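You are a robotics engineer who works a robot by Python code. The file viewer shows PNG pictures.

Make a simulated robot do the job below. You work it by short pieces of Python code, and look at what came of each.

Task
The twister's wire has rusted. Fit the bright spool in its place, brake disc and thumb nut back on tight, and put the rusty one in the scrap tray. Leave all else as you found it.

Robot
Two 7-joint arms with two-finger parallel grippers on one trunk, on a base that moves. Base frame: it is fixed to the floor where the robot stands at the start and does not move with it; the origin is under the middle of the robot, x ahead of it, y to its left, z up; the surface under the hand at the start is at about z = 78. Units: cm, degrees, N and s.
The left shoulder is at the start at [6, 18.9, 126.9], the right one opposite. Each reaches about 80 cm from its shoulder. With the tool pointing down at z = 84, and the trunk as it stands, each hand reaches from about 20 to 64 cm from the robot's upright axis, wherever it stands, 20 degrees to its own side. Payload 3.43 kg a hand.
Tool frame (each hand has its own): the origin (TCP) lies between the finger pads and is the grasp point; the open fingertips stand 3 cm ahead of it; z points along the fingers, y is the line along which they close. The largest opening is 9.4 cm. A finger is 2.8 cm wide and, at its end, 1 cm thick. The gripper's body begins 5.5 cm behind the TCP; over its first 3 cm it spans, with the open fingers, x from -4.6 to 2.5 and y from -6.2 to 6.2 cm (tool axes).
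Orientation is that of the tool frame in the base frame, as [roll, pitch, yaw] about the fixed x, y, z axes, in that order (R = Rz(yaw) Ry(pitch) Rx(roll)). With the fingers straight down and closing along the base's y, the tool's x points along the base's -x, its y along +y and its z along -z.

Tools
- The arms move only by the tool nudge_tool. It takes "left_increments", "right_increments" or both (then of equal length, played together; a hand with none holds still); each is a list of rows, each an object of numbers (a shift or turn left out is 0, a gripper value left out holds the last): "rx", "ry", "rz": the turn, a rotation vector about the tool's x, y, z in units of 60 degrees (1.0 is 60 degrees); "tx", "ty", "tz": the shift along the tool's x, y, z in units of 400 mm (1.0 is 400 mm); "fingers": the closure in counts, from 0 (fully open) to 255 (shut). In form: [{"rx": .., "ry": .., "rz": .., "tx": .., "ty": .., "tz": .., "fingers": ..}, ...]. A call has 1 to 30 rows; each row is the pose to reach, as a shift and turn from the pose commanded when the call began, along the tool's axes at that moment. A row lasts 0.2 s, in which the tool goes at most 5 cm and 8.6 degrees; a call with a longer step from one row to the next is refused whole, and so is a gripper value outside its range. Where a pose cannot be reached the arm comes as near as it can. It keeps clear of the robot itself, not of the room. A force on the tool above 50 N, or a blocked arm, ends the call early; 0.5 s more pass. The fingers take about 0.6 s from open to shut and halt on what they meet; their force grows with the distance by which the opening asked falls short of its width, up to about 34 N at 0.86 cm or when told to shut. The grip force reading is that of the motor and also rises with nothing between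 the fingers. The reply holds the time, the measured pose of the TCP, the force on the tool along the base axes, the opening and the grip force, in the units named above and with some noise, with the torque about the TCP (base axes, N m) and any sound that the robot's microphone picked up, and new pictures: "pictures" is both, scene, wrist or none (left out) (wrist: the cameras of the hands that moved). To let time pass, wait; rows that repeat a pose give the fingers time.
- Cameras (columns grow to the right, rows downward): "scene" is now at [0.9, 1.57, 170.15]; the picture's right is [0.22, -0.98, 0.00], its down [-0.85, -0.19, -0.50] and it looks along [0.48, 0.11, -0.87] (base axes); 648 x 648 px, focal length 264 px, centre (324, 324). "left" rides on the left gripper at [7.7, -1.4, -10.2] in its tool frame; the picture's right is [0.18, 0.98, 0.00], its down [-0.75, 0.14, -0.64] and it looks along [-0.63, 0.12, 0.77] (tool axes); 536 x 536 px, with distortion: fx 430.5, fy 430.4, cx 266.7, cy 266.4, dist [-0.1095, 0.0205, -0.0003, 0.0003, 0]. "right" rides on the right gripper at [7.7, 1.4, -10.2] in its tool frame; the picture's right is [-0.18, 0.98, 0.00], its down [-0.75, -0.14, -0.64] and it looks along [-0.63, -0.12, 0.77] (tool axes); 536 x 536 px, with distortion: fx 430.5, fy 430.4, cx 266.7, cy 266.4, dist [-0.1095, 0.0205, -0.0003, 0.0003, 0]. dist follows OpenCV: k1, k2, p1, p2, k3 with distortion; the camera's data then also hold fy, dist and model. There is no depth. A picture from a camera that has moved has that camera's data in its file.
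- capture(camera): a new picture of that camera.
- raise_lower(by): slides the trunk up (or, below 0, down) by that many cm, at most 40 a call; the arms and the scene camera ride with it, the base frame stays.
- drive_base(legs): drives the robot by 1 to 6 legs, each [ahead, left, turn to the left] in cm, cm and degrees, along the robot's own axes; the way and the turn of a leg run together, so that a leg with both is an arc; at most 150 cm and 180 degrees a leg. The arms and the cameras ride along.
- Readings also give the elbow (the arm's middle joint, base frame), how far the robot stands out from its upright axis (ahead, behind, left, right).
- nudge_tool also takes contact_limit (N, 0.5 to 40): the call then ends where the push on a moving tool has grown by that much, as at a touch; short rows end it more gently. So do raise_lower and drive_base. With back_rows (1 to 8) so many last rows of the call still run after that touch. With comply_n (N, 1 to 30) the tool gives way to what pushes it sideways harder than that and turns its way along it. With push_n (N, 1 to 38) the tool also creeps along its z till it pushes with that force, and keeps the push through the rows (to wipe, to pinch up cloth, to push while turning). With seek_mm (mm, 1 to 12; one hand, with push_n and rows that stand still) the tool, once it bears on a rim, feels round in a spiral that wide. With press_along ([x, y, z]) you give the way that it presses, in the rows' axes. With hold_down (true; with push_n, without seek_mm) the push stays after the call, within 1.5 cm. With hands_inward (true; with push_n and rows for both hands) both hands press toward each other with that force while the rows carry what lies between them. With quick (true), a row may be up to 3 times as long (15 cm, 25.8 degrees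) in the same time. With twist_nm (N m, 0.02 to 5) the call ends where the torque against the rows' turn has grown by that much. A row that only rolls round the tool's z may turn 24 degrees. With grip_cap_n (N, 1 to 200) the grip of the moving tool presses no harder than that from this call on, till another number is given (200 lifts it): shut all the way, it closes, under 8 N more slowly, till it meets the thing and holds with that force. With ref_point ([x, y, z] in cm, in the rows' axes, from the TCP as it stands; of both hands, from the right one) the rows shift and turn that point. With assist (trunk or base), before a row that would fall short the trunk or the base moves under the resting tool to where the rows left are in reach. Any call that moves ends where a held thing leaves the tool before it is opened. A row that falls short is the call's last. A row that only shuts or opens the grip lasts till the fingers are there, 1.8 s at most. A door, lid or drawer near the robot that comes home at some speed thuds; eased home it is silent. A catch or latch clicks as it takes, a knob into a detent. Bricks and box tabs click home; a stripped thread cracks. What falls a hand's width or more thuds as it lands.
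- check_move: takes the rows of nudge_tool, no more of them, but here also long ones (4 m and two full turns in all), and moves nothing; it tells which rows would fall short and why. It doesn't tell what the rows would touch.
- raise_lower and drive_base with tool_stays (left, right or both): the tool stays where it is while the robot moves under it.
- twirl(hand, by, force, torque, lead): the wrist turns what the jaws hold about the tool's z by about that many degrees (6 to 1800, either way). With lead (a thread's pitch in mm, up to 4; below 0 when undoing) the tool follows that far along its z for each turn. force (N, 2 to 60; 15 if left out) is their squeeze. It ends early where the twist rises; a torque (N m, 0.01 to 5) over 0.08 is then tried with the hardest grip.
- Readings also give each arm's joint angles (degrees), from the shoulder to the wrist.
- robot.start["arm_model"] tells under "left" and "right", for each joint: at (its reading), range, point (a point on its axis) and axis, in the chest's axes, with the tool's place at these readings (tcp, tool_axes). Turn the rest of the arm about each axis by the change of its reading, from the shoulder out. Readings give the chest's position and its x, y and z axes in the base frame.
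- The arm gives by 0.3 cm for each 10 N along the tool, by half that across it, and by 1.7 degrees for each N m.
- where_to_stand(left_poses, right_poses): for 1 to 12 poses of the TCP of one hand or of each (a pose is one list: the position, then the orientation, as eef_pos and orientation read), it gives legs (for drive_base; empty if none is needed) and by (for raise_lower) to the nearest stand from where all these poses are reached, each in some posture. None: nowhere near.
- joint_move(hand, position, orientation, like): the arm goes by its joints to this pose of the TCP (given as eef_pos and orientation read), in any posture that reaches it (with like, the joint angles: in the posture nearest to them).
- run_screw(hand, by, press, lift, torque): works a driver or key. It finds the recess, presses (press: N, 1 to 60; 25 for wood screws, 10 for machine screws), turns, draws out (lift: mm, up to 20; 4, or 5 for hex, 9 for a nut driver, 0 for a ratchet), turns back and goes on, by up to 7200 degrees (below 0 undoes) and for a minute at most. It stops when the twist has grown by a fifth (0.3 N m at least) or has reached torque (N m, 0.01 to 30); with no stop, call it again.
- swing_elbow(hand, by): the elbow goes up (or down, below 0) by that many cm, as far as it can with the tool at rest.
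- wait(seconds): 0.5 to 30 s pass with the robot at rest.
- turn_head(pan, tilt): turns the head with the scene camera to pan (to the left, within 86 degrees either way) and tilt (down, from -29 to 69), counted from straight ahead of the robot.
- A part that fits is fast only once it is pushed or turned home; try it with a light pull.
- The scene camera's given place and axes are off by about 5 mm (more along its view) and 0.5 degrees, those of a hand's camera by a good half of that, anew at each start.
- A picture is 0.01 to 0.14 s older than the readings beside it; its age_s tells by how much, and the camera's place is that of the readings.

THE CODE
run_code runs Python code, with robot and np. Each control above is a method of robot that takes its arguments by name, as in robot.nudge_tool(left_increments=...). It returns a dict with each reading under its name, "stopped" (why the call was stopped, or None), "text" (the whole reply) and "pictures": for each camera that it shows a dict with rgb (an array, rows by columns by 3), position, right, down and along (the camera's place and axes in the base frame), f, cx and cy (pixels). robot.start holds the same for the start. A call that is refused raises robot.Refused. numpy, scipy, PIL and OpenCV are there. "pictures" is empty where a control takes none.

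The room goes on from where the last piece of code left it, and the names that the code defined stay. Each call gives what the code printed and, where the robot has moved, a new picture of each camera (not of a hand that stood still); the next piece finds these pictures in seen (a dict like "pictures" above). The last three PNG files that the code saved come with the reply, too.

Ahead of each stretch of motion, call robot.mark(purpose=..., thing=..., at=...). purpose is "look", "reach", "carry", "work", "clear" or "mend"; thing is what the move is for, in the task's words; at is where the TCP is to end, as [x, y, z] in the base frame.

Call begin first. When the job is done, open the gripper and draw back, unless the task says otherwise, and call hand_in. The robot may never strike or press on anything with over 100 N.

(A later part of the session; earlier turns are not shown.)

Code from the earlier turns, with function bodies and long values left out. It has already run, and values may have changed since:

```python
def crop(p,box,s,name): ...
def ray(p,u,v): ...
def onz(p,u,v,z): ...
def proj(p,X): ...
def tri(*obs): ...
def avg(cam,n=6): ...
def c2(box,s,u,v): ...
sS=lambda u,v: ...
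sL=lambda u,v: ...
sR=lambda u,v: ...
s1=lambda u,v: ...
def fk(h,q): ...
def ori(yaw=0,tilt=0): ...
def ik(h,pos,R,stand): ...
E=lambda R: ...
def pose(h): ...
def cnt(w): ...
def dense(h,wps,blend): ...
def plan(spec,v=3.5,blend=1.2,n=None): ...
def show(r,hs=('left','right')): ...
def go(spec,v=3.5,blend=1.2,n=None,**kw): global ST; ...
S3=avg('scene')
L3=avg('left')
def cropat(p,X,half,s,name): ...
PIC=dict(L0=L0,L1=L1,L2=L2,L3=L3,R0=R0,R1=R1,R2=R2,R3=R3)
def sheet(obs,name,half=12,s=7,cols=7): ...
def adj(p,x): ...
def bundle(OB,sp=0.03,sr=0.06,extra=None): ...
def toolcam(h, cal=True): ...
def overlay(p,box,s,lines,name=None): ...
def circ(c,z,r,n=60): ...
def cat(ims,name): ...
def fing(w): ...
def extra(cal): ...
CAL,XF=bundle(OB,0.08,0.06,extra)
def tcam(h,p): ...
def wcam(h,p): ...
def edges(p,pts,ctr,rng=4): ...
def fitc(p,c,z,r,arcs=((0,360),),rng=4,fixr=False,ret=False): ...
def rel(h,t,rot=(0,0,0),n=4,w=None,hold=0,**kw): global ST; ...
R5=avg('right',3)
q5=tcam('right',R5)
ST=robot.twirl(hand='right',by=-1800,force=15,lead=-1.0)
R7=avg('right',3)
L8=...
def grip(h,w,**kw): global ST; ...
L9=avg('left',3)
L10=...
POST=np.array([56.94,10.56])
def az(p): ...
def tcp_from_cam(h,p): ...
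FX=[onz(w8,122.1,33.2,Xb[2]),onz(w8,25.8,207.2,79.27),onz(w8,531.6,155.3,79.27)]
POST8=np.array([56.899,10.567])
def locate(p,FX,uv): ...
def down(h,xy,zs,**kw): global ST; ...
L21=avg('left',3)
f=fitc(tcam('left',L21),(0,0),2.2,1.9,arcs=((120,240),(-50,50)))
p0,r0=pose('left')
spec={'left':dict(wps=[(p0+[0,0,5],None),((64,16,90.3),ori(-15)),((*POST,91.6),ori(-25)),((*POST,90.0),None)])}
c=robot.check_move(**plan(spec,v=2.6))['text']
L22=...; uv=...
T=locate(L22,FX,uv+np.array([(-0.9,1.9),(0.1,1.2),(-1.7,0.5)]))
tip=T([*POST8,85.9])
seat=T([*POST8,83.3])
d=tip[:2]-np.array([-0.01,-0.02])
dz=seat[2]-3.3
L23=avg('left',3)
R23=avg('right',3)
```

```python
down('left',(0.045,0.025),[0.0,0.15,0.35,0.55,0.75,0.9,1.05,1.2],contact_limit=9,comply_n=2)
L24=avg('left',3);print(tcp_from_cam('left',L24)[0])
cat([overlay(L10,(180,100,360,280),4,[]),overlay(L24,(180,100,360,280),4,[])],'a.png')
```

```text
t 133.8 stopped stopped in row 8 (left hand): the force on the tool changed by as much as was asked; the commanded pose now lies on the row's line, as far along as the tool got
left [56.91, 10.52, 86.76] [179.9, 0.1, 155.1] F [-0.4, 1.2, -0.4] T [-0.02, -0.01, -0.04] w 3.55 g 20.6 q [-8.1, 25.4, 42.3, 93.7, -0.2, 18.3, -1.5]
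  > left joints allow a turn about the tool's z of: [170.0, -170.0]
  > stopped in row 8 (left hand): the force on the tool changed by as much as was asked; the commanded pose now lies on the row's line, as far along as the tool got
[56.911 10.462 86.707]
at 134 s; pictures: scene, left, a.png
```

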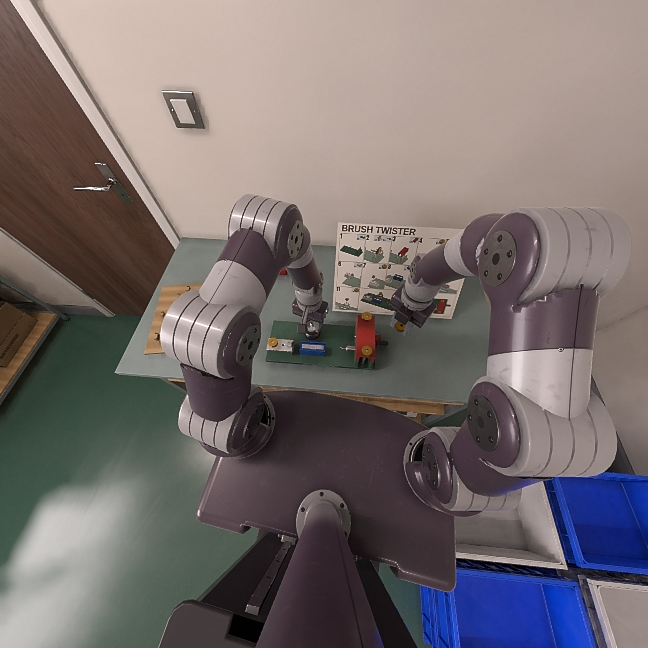

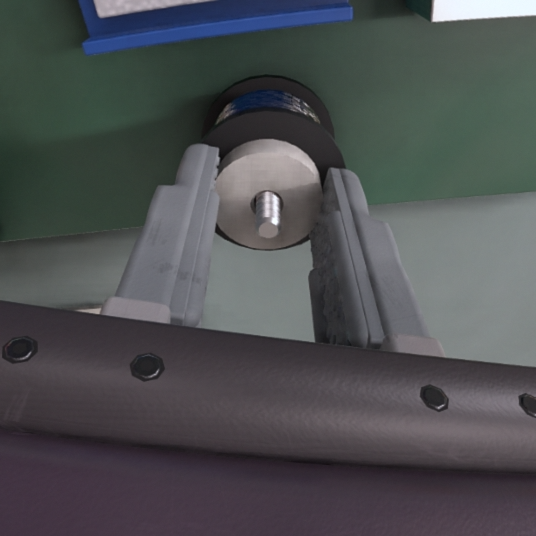

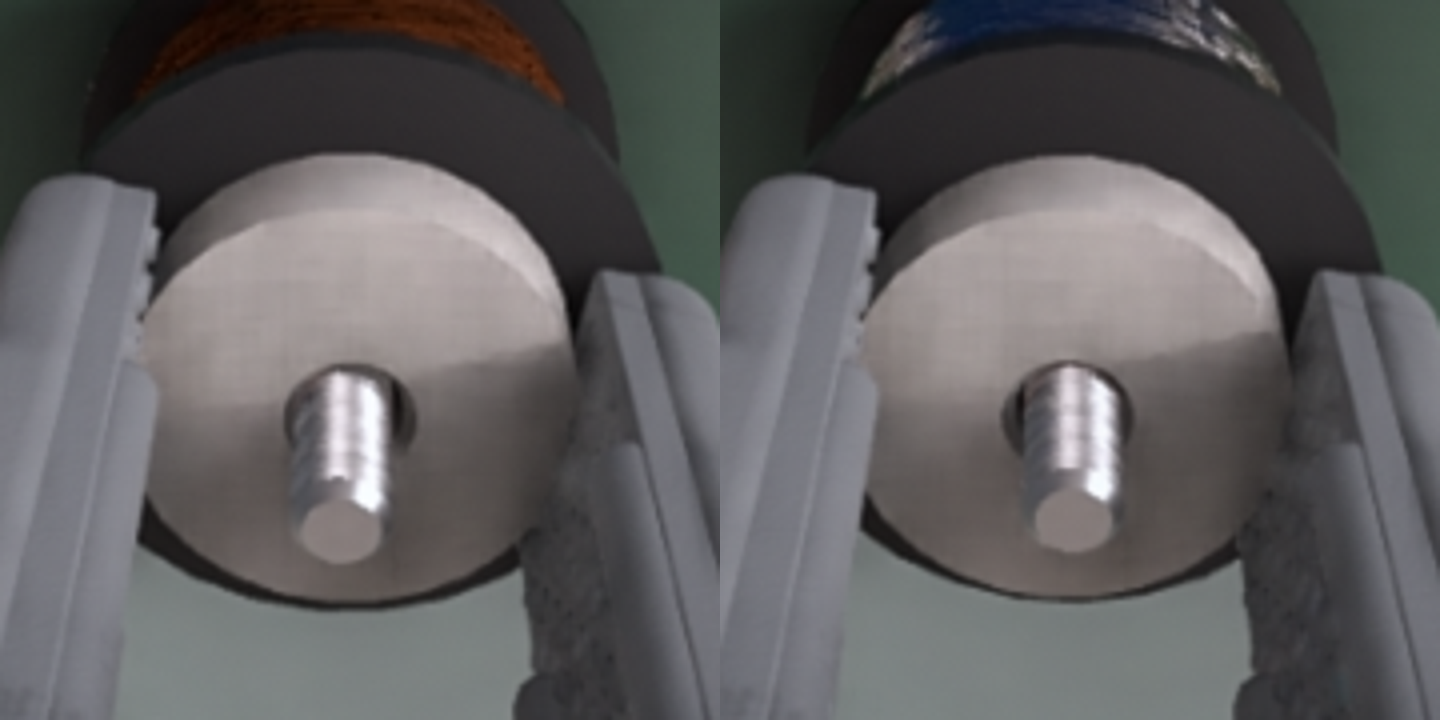

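```python
robot.mark(purpose="clear",thing="brake disc",at=[46,32,100])
grip('left',5.6)
L25=avg('left',2)
rel('left',(0,0,-4),n=3)
L26=avg('left',2)
spec={'left':dict(wps=[((55,14.5,96),ori(-30,2)),((46,32,100),ori(-60,12))],w=9.4,w_from=0.7),
      'right':dict(wps=[((52,-5,97.5),ori(135)),((*POST,95),ori(135)),((*POST,90.3),ori(135))])}
c=robot.check_move(**plan(spec,v=3))['text'];print(c)
if 'every row' in c and ST['stopped'] is None:
    robot.mark(purpose="carry",thing="thumb nut",at=[56.94,10.56,88.4])
    go(spec,v=3)
    L27=avg('left',3);R27=avg('right',3)
    cat([overlay(L9,(180,90,360,280),3,[]),overlay(L25,(180,90,360,280),3,[])],'a.png')
    cropat(wcam('left',L27),[*POST,84.5],55,8,'b.png')
    w=wcam('right',R27)
    overlay(w,(170,40,370,270),4,[circ(POST,83.3,2.78),circ(POST,84.3,1.9),circ(POST,79.27,2.78)],'c.png')
```

```text
t 134.4 stopped None
left [56.88, 10.5, 86.77] [179.9, 0.0, 155.1] F [-0.3, 0.1, -0.1] T [0.02, 0.0, -0.01] w 5.64 g 0.1 q [-8.2, 25.4, 42.3, 93.7, -0.2, 18.4, -1.5]
  > left joints allow a turn about the tool's z of: [170.0, -170.0]
t 135.5 stopped None
left [56.89, 10.58, 90.76] [179.9, 0.1, 155.1] F [0.1, -0.2, -0.8] T [0.01, 0.01, -0.01] w 5.64 g 0.0 q [-8.1, 19.6, 40.0, 97.0, -0.2, 23.2, -1.6]
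  > left joints allow a turn about the tool's z of: [170.0, -170.0]
every row is in reach
t 139.3 stopped None
left [46.1, 31.99, 99.97] [-179.8, 12.2, 120.2] F [0.6, -0.7, -0.1] T [0.05, 0.0, 0.02] w 9.44 g 0.0 q [46.0, -16.7, 46.4, 121.9, 24.3, 30.9, -112.0]
right [56.95, 10.52, 90.38] [-179.9, -0.2, -44.9] F [0.5, -0.1, -1.2] T [0.01, -0.01, 0.01] w 2.83 g 32.5 q [-43.5, 44.9, 22.8, 71.0, -0.1, 41.1, -106.6]
  > left joints allow a turn about the tool's z of: [60.0, -290.0]
  > right joints allow a turn about the tool's z of: [270.0, -60.0]
b.png (157, 224, 267, 334) 8
at 139 s; pictures: scene, right, left, a.png, b.png, c.png
```

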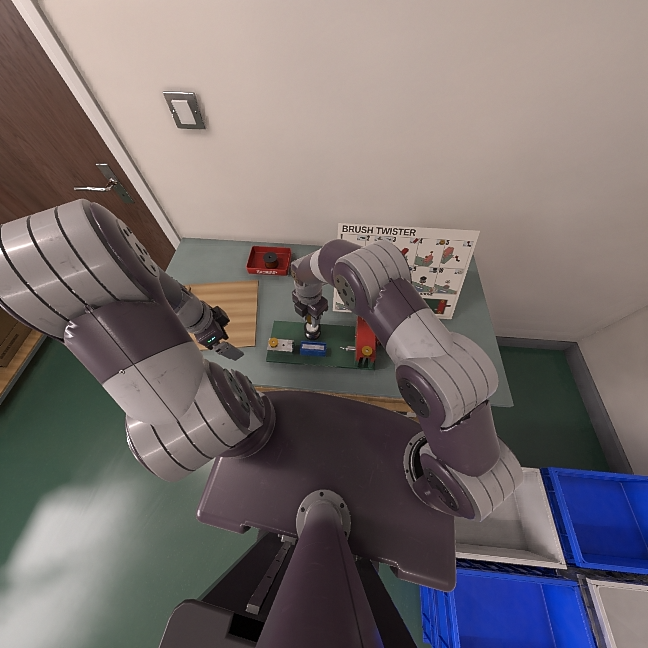

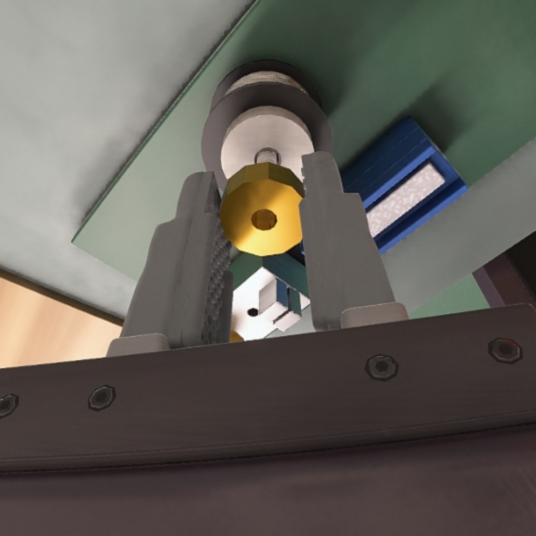

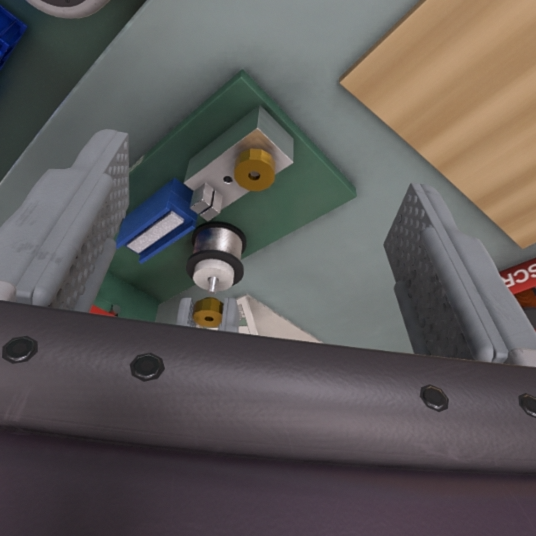

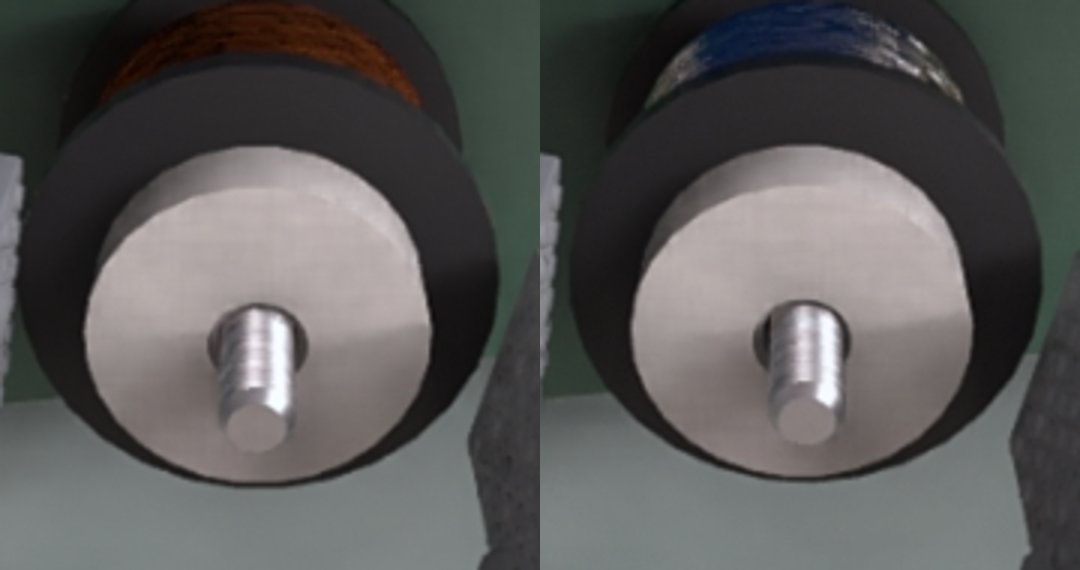

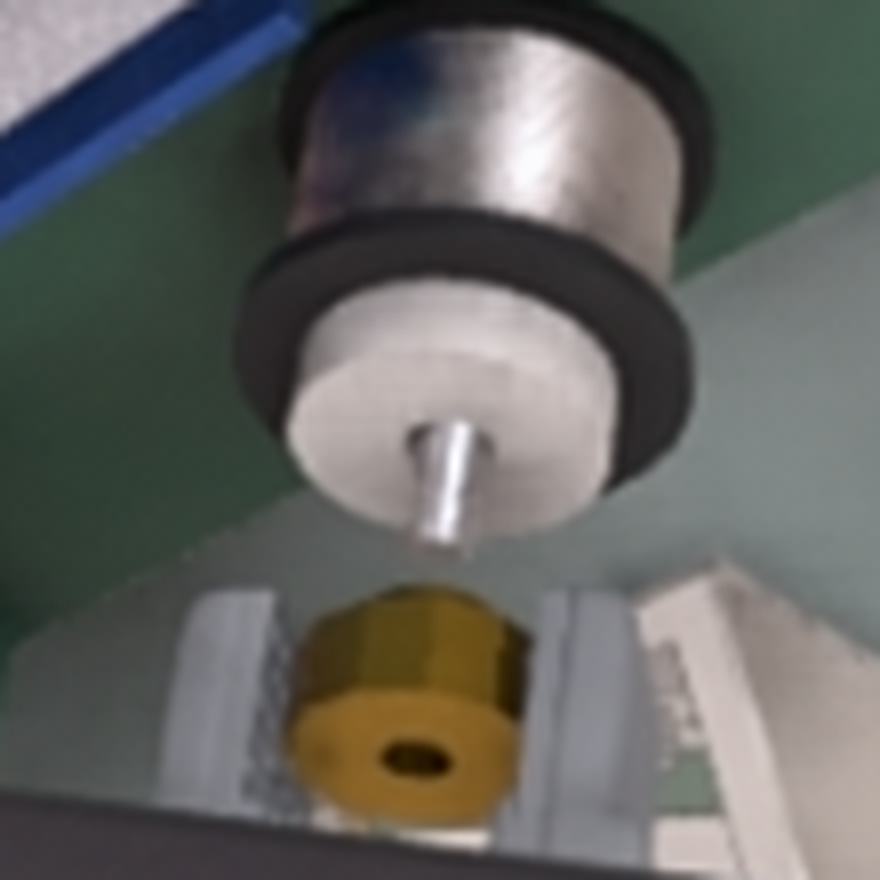

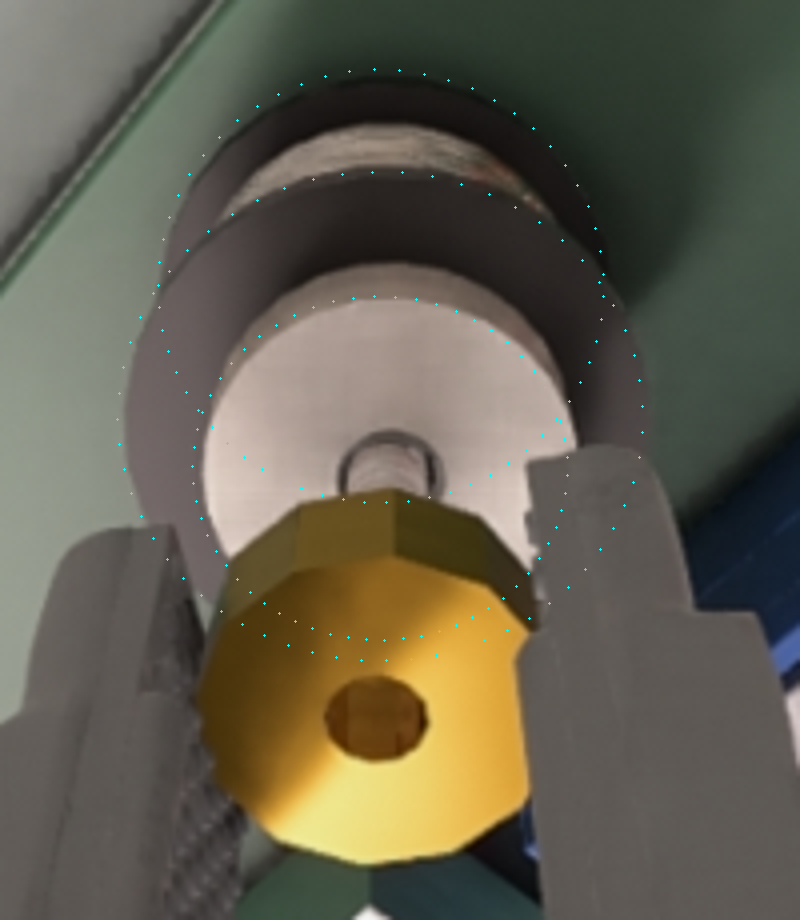

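```python
q=tcam('right',R27);print(tcp_from_cam('right',R27)[0],tcp_from_cam('right',R7)[0],tcp_from_cam('right',R5)[0])
print('nut',fitc(q,(0,0),1.6,1.47,arcs=((-50,50),(130,230))))
for z in (5.9,6.05,6.2):
    print('disc',fitc(q,(0,0.1),z,1.9,arcs=((-110,70),)),'spool',fitc(q,(0,0),z+1,2.78,arcs=((-105,-60),(60,85)),rng=3),'foot',fitc(q,(0,0),z+5.03,2.78,arcs=((-60,60),),fixr=True,rng=3))
cat([overlay(q,(245,135,290,175),16,[circ((0,0),6.05,0.4,24),circ((0,0),6.05,0.55,24)])],'a.png')
w=wcam('left',L27)
print('L nut',fitc(w,POST,88.75,1.46),'L disc',fitc(w,POST,84.3,1.9),'L spool',fitc(w,POST,83.3,2.78,arcs=((0,60),(180,240))))
overlay(w,(185,262,240,332),14,[np.array([[*POST,84.3],[*POST,88.75]]),circ(POST,85.9,0.3,16),circ(POST,84.3,0.4,16),circ(POST,88.75,0.42,16)],'b.png')
```

```text
[56.955 10.567 90.361] [57.022 10.691 88.921] [56.933 10.618 87.817]
nut [0.023 0.011 1.6   1.463 0.015]
disc [0.018 0.144 5.9   1.888 0.004] spool [0.004 0.108 6.9   2.772 0.008] foot [-0.043  0.089 10.93   2.78   0.007]
disc [-0.054  0.132  6.05   1.906  0.004] spool [-0.056  0.097  7.05   2.795  0.007] foot [-0.076  0.076 11.08   2.78   0.007]
disc [-0.124  0.119  6.2    1.923  0.003] spool [-0.123  0.086  7.2    2.82   0.008] foot [-0.108  0.063 11.23   2.78   0.009]
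L nut [57.057 10.64  88.75   1.502  0.035] L disc [57.08  10.339 84.3    1.919  0.017] L spool [57.074 10.434 83.3    2.79   0.011]
at 139 s; pictures: a.png, b.png
```

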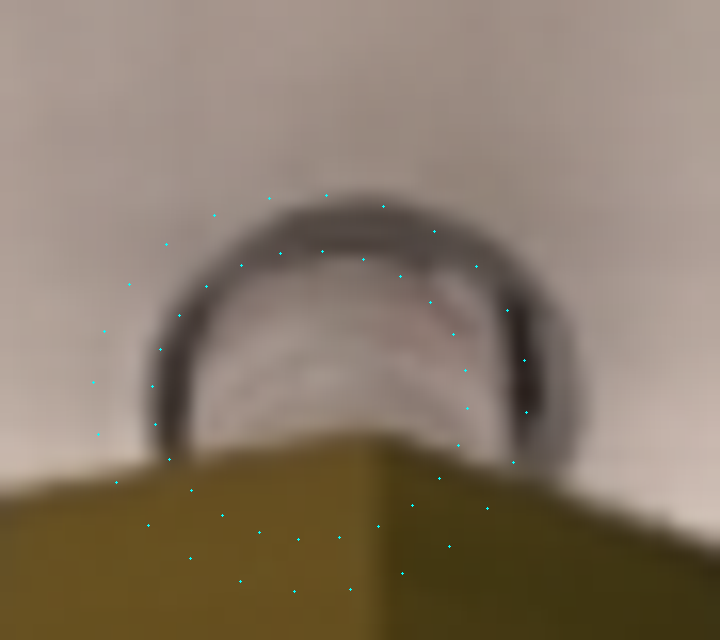

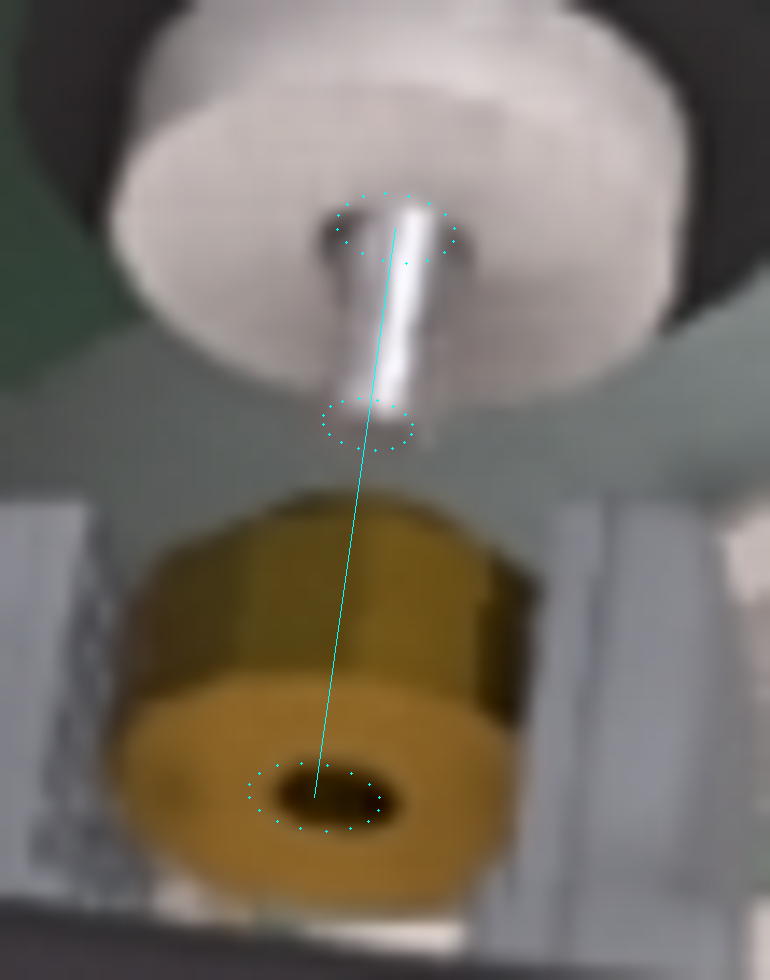

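```python
down('right',(-0.05,0.10),[0.15,0.4,0.7,0.95,1.2,1.45,1.7,1.9,2.1,2.3,2.45],contact_limit=6,comply_n=3)
L28=avg('left',3);R28=avg('right',3);q=tcam('right',R28);print(tcp_from_cam('right',R28)[0])
z=ST['right_eef_pos'][2]-84.3
print('nut',fitc(q,(0,0),1.6,1.47,arcs=((-50,50),(130,230))),'foot',fitc(q,(0,0),z+5.03,2.78,arcs=((-60,60),),fixr=True,rng=3))
cat([overlay(q,(205,100,325,265),5,[]),overlay(L28,(170,220,260,330),8,[])],'a.png')
```

```text
t 142.0 stopped stopped in row 11 (right hand): the force on the tool changed by as much as was asked; the commanded pose now lies on the row's line, as far along as the tool got
right [56.87, 10.49, 88.31] [-179.9, -0.3, -44.9] F [0.7, -3.1, 0.8] T [0.01, 0.0, 0.03] w 2.83 g 32.1 q [-43.6, 47.2, 23.6, 70.0, -0.2, 39.0, -106.4]
  > right joints allow a turn about the tool's z of: [270.0, -60.0]
  > stopped in row 11 (right hand): the force on the tool changed by as much as was asked; the commanded pose now lies on the row's line, as far along as the tool got
[57.002 10.569 88.234]
nut [0.033 0.015 1.6   1.458 0.013] foot [-0.06  -0.015  9.04   2.78   0.004]
at 142 s; pictures: scene, right, a.png
```

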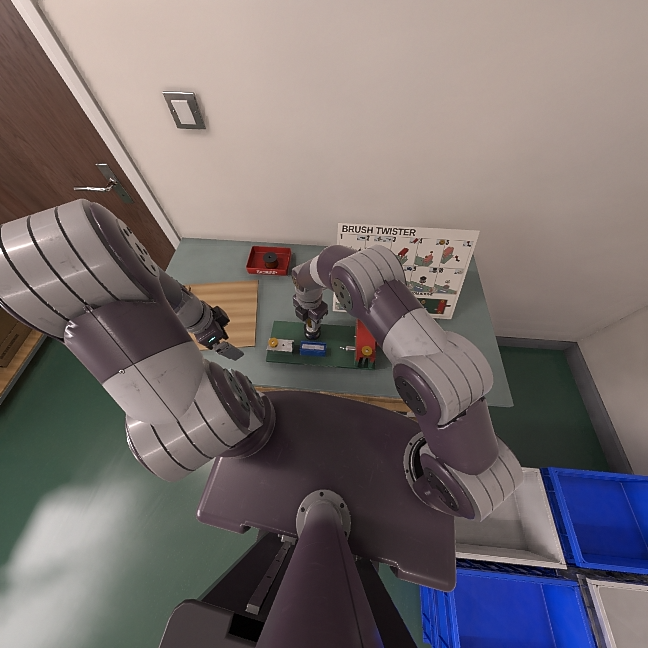

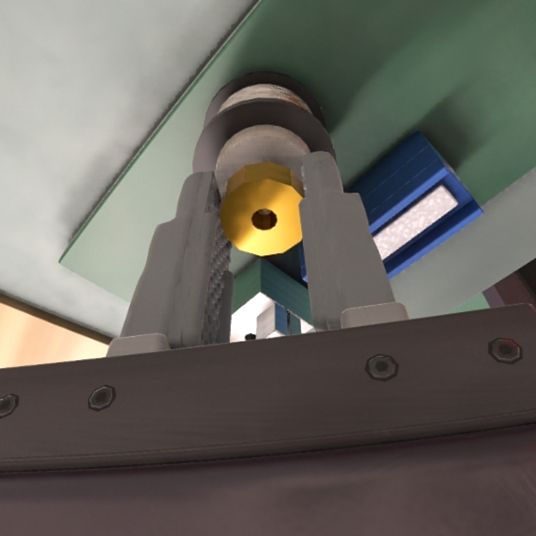

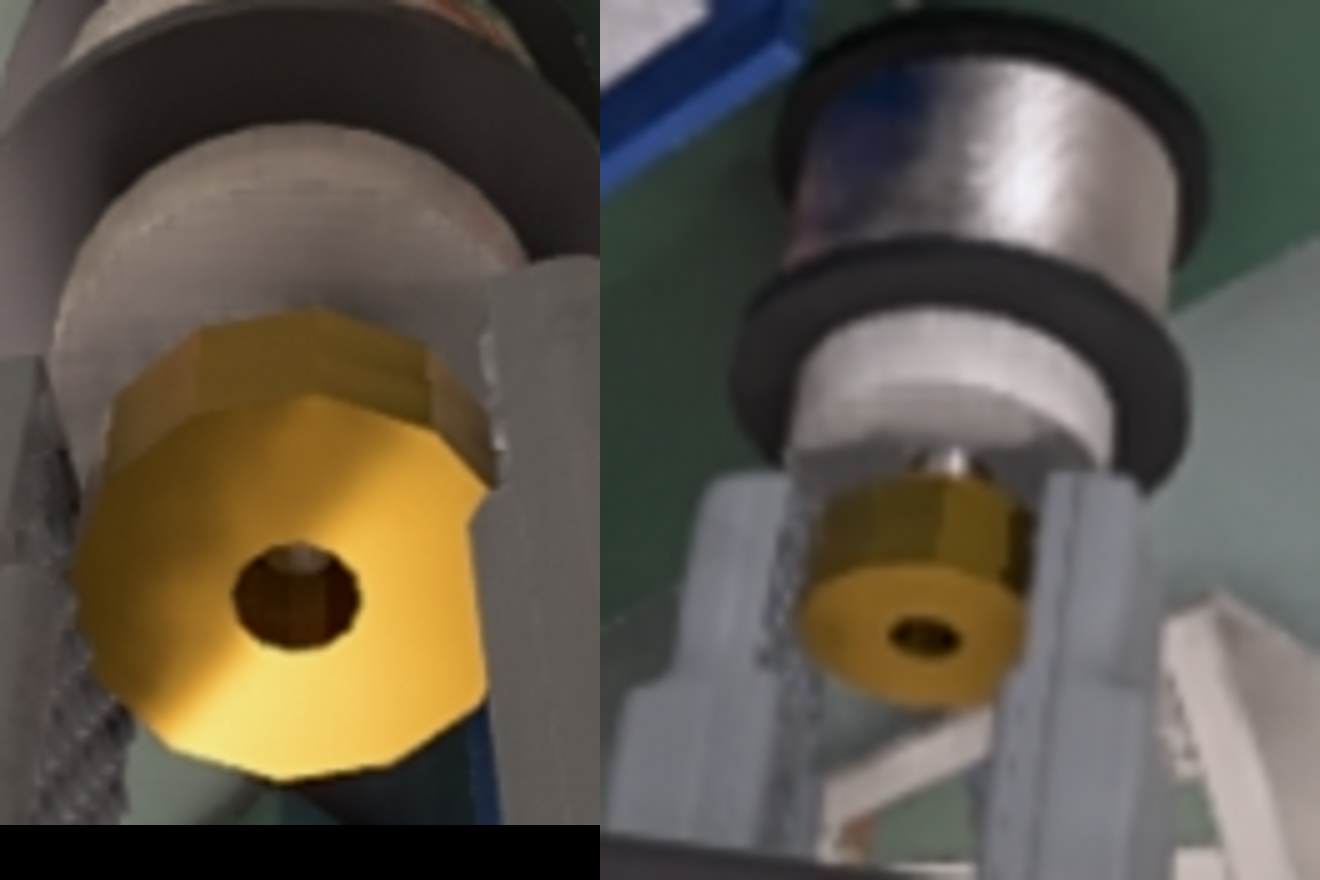

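```python
robot.mark(purpose="work",thing="thumb nut",at=[56.94,10.56,87.75])
ST=robot.twirl(hand='right',by=1800,force=15,torque=0.5,lead=1.25);show(ST,['right'])
L29=avg('left',3);R29=avg('right',3);q=tcam('right',R29);print(tcp_from_cam('right',R29)[0])
print('nut',fitc(q,(0,0),1.6,1.47,arcs=((-50,50),(130,230)),rng=7))
cat([overlay(q5,(205,100,325,265),5,[]),overlay(q,(205,100,325,265),5,[])],'a.png')
cat([overlay(L3,(170,225,260,335),7,[]),overlay(L29,(170,220,260,330),7,[])],'b.png')
```

```text
t 204.0 stopped the twist at the wrist rose to the torque asked for
right [56.9, 10.47, 88.16] [-179.5, 0.8, -164.2] F [-0.7, -0.1, 0.8] T [0.0, -0.03, -0.02] w 4.42 g 0.1 q [-43.7, 46.0, 26.5, 68.4, -0.9, 38.3, 13.6]
  > fingers rolled: 1497.0
  > strokes: 11
  > stopped: the twist at the wrist rose to the torque asked for
[56.947 10.505 88.148]
nut [0.209 0.088 1.6   1.416 0.012]
at 204 s; pictures: scene, right, a.png, b.png
```

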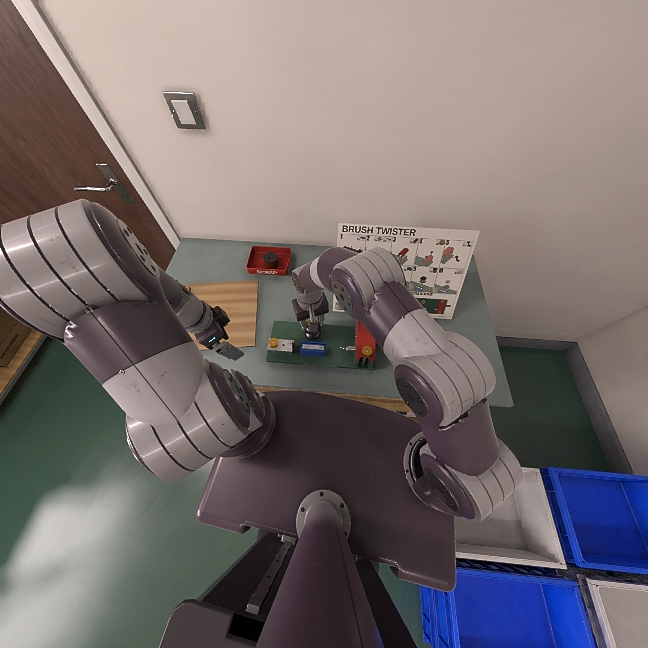

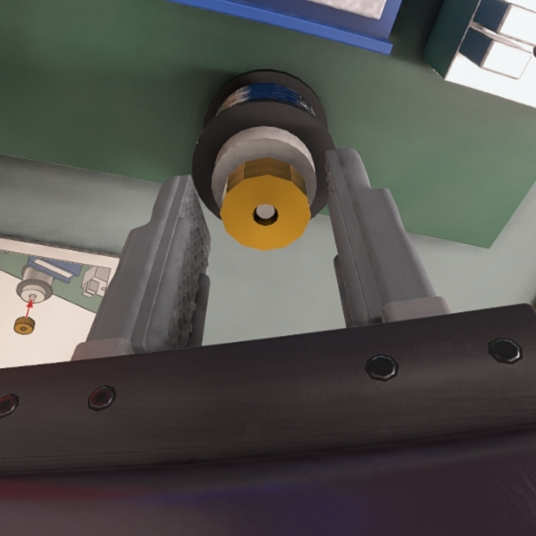

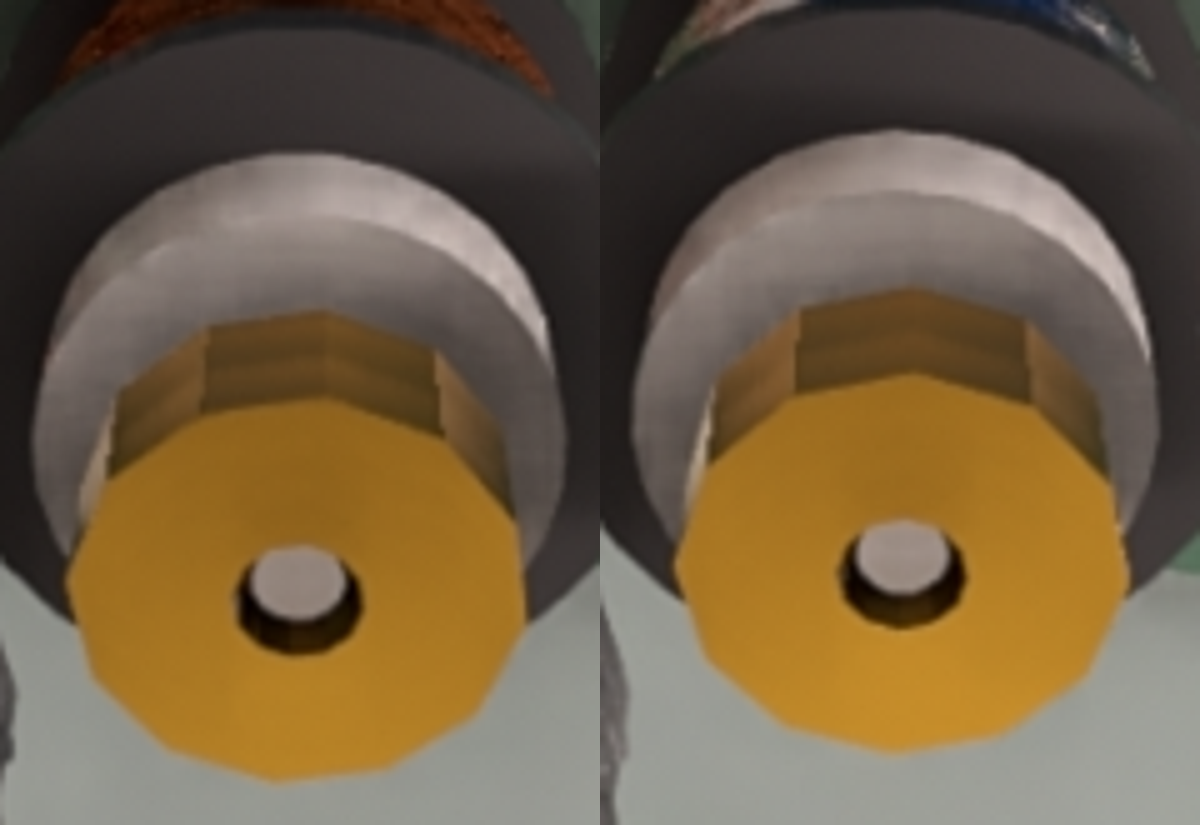

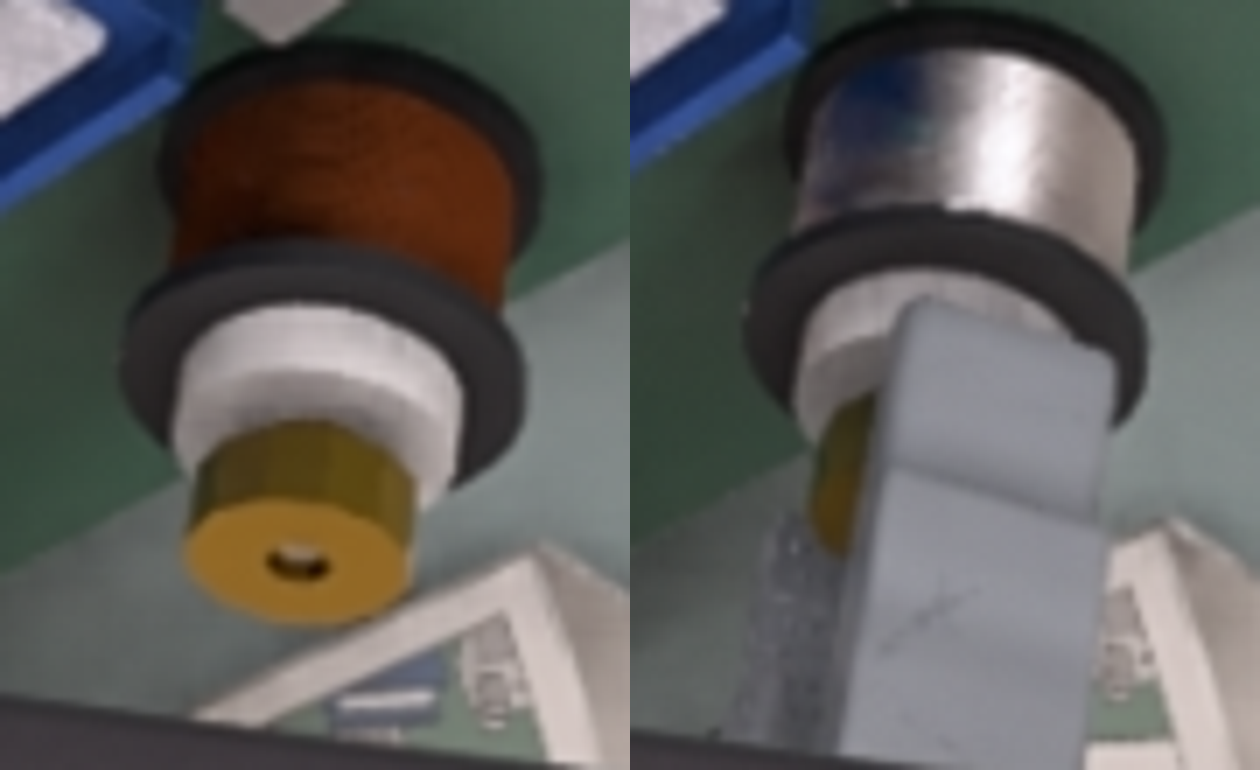

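```python
p0,r0=pose('right')
spec={'right':dict(wps=[(p0+[0,0,8],None),((48,-12,102),ori(10))],w=9.4,w_from=0.2)}
c=robot.check_move(**plan(spec))['text'];print(c)
robot.mark(purpose="clear",thing="thumb nut",at=[48,-12,102])
if 'every row' in c: go(spec)
L30=avg('left',4);S30=avg('scene',4)
cat([overlay(L3,(170,225,260,335),7,[]),overlay(L30,(170,215,260,325),7,[])],'a.png')
cat([overlay(S3,(230,220,400,390),4,[]),overlay(S30,(230,220,400,390),4,[])],'b.png')
for p in (L3,L30):
    w=wcam('left',p);print(fitc(w,POST,86.13,1.46),fitc(w,XF['T'],84.15,1.46))
```

```text
every row is in reach
t 207.0 stopped None
right [47.92, -11.88, 101.88] [179.9, 0.0, -170.2] F [0.4, -0.3, 0.1] T [-0.01, -0.01, 0.0] w 9.37 g 0.0 q [-15.6, 4.2, 32.2, 105.4, 0.2, 38.0, -9.5]
  > right joints allow a turn about the tool's z of: [180.0, -160.0]
[57.028 10.639 86.13   1.473  0.021] [51.926 22.916 84.15   1.463  0.012]
[56.9   10.531 86.13   1.464  0.01 ] [51.802 22.867 84.15   1.467  0.014]
at 207 s; pictures: scene, right, a.png, b.png
```

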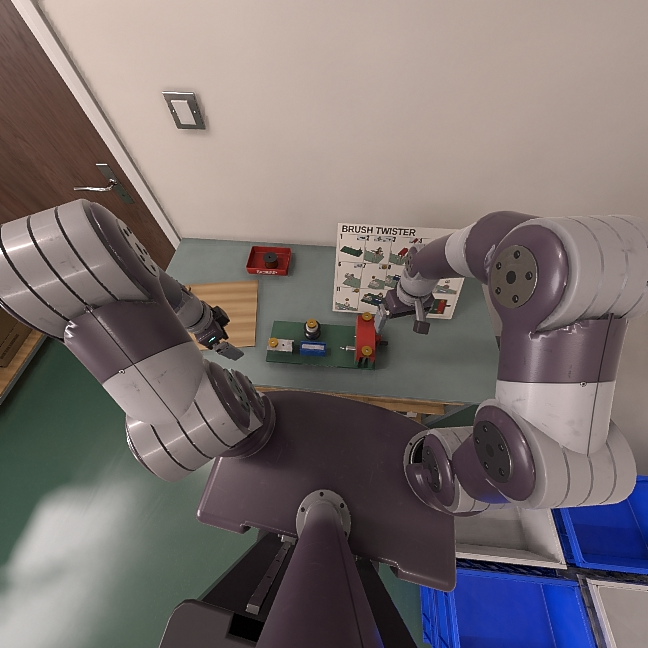

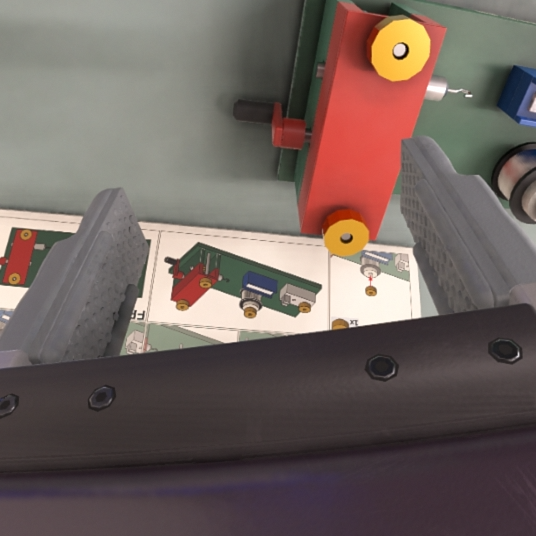

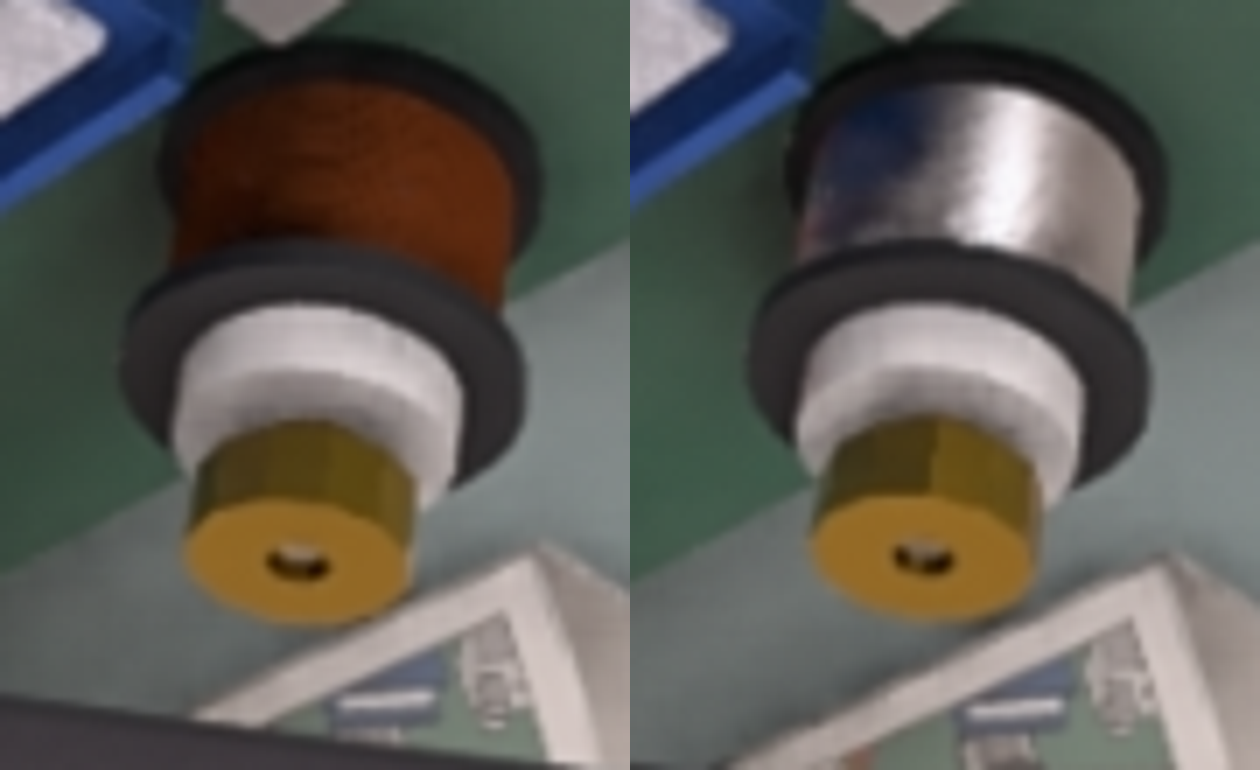

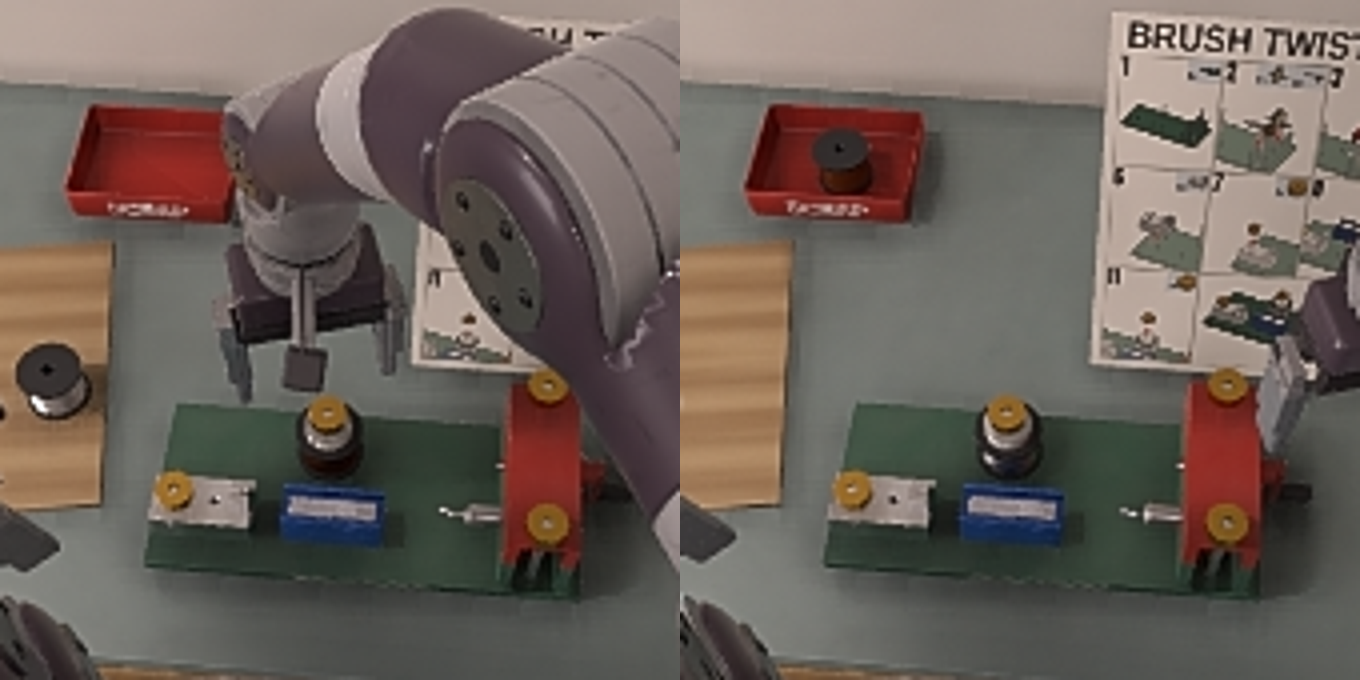

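Request:
hand_in()

```text
Handed in.
```

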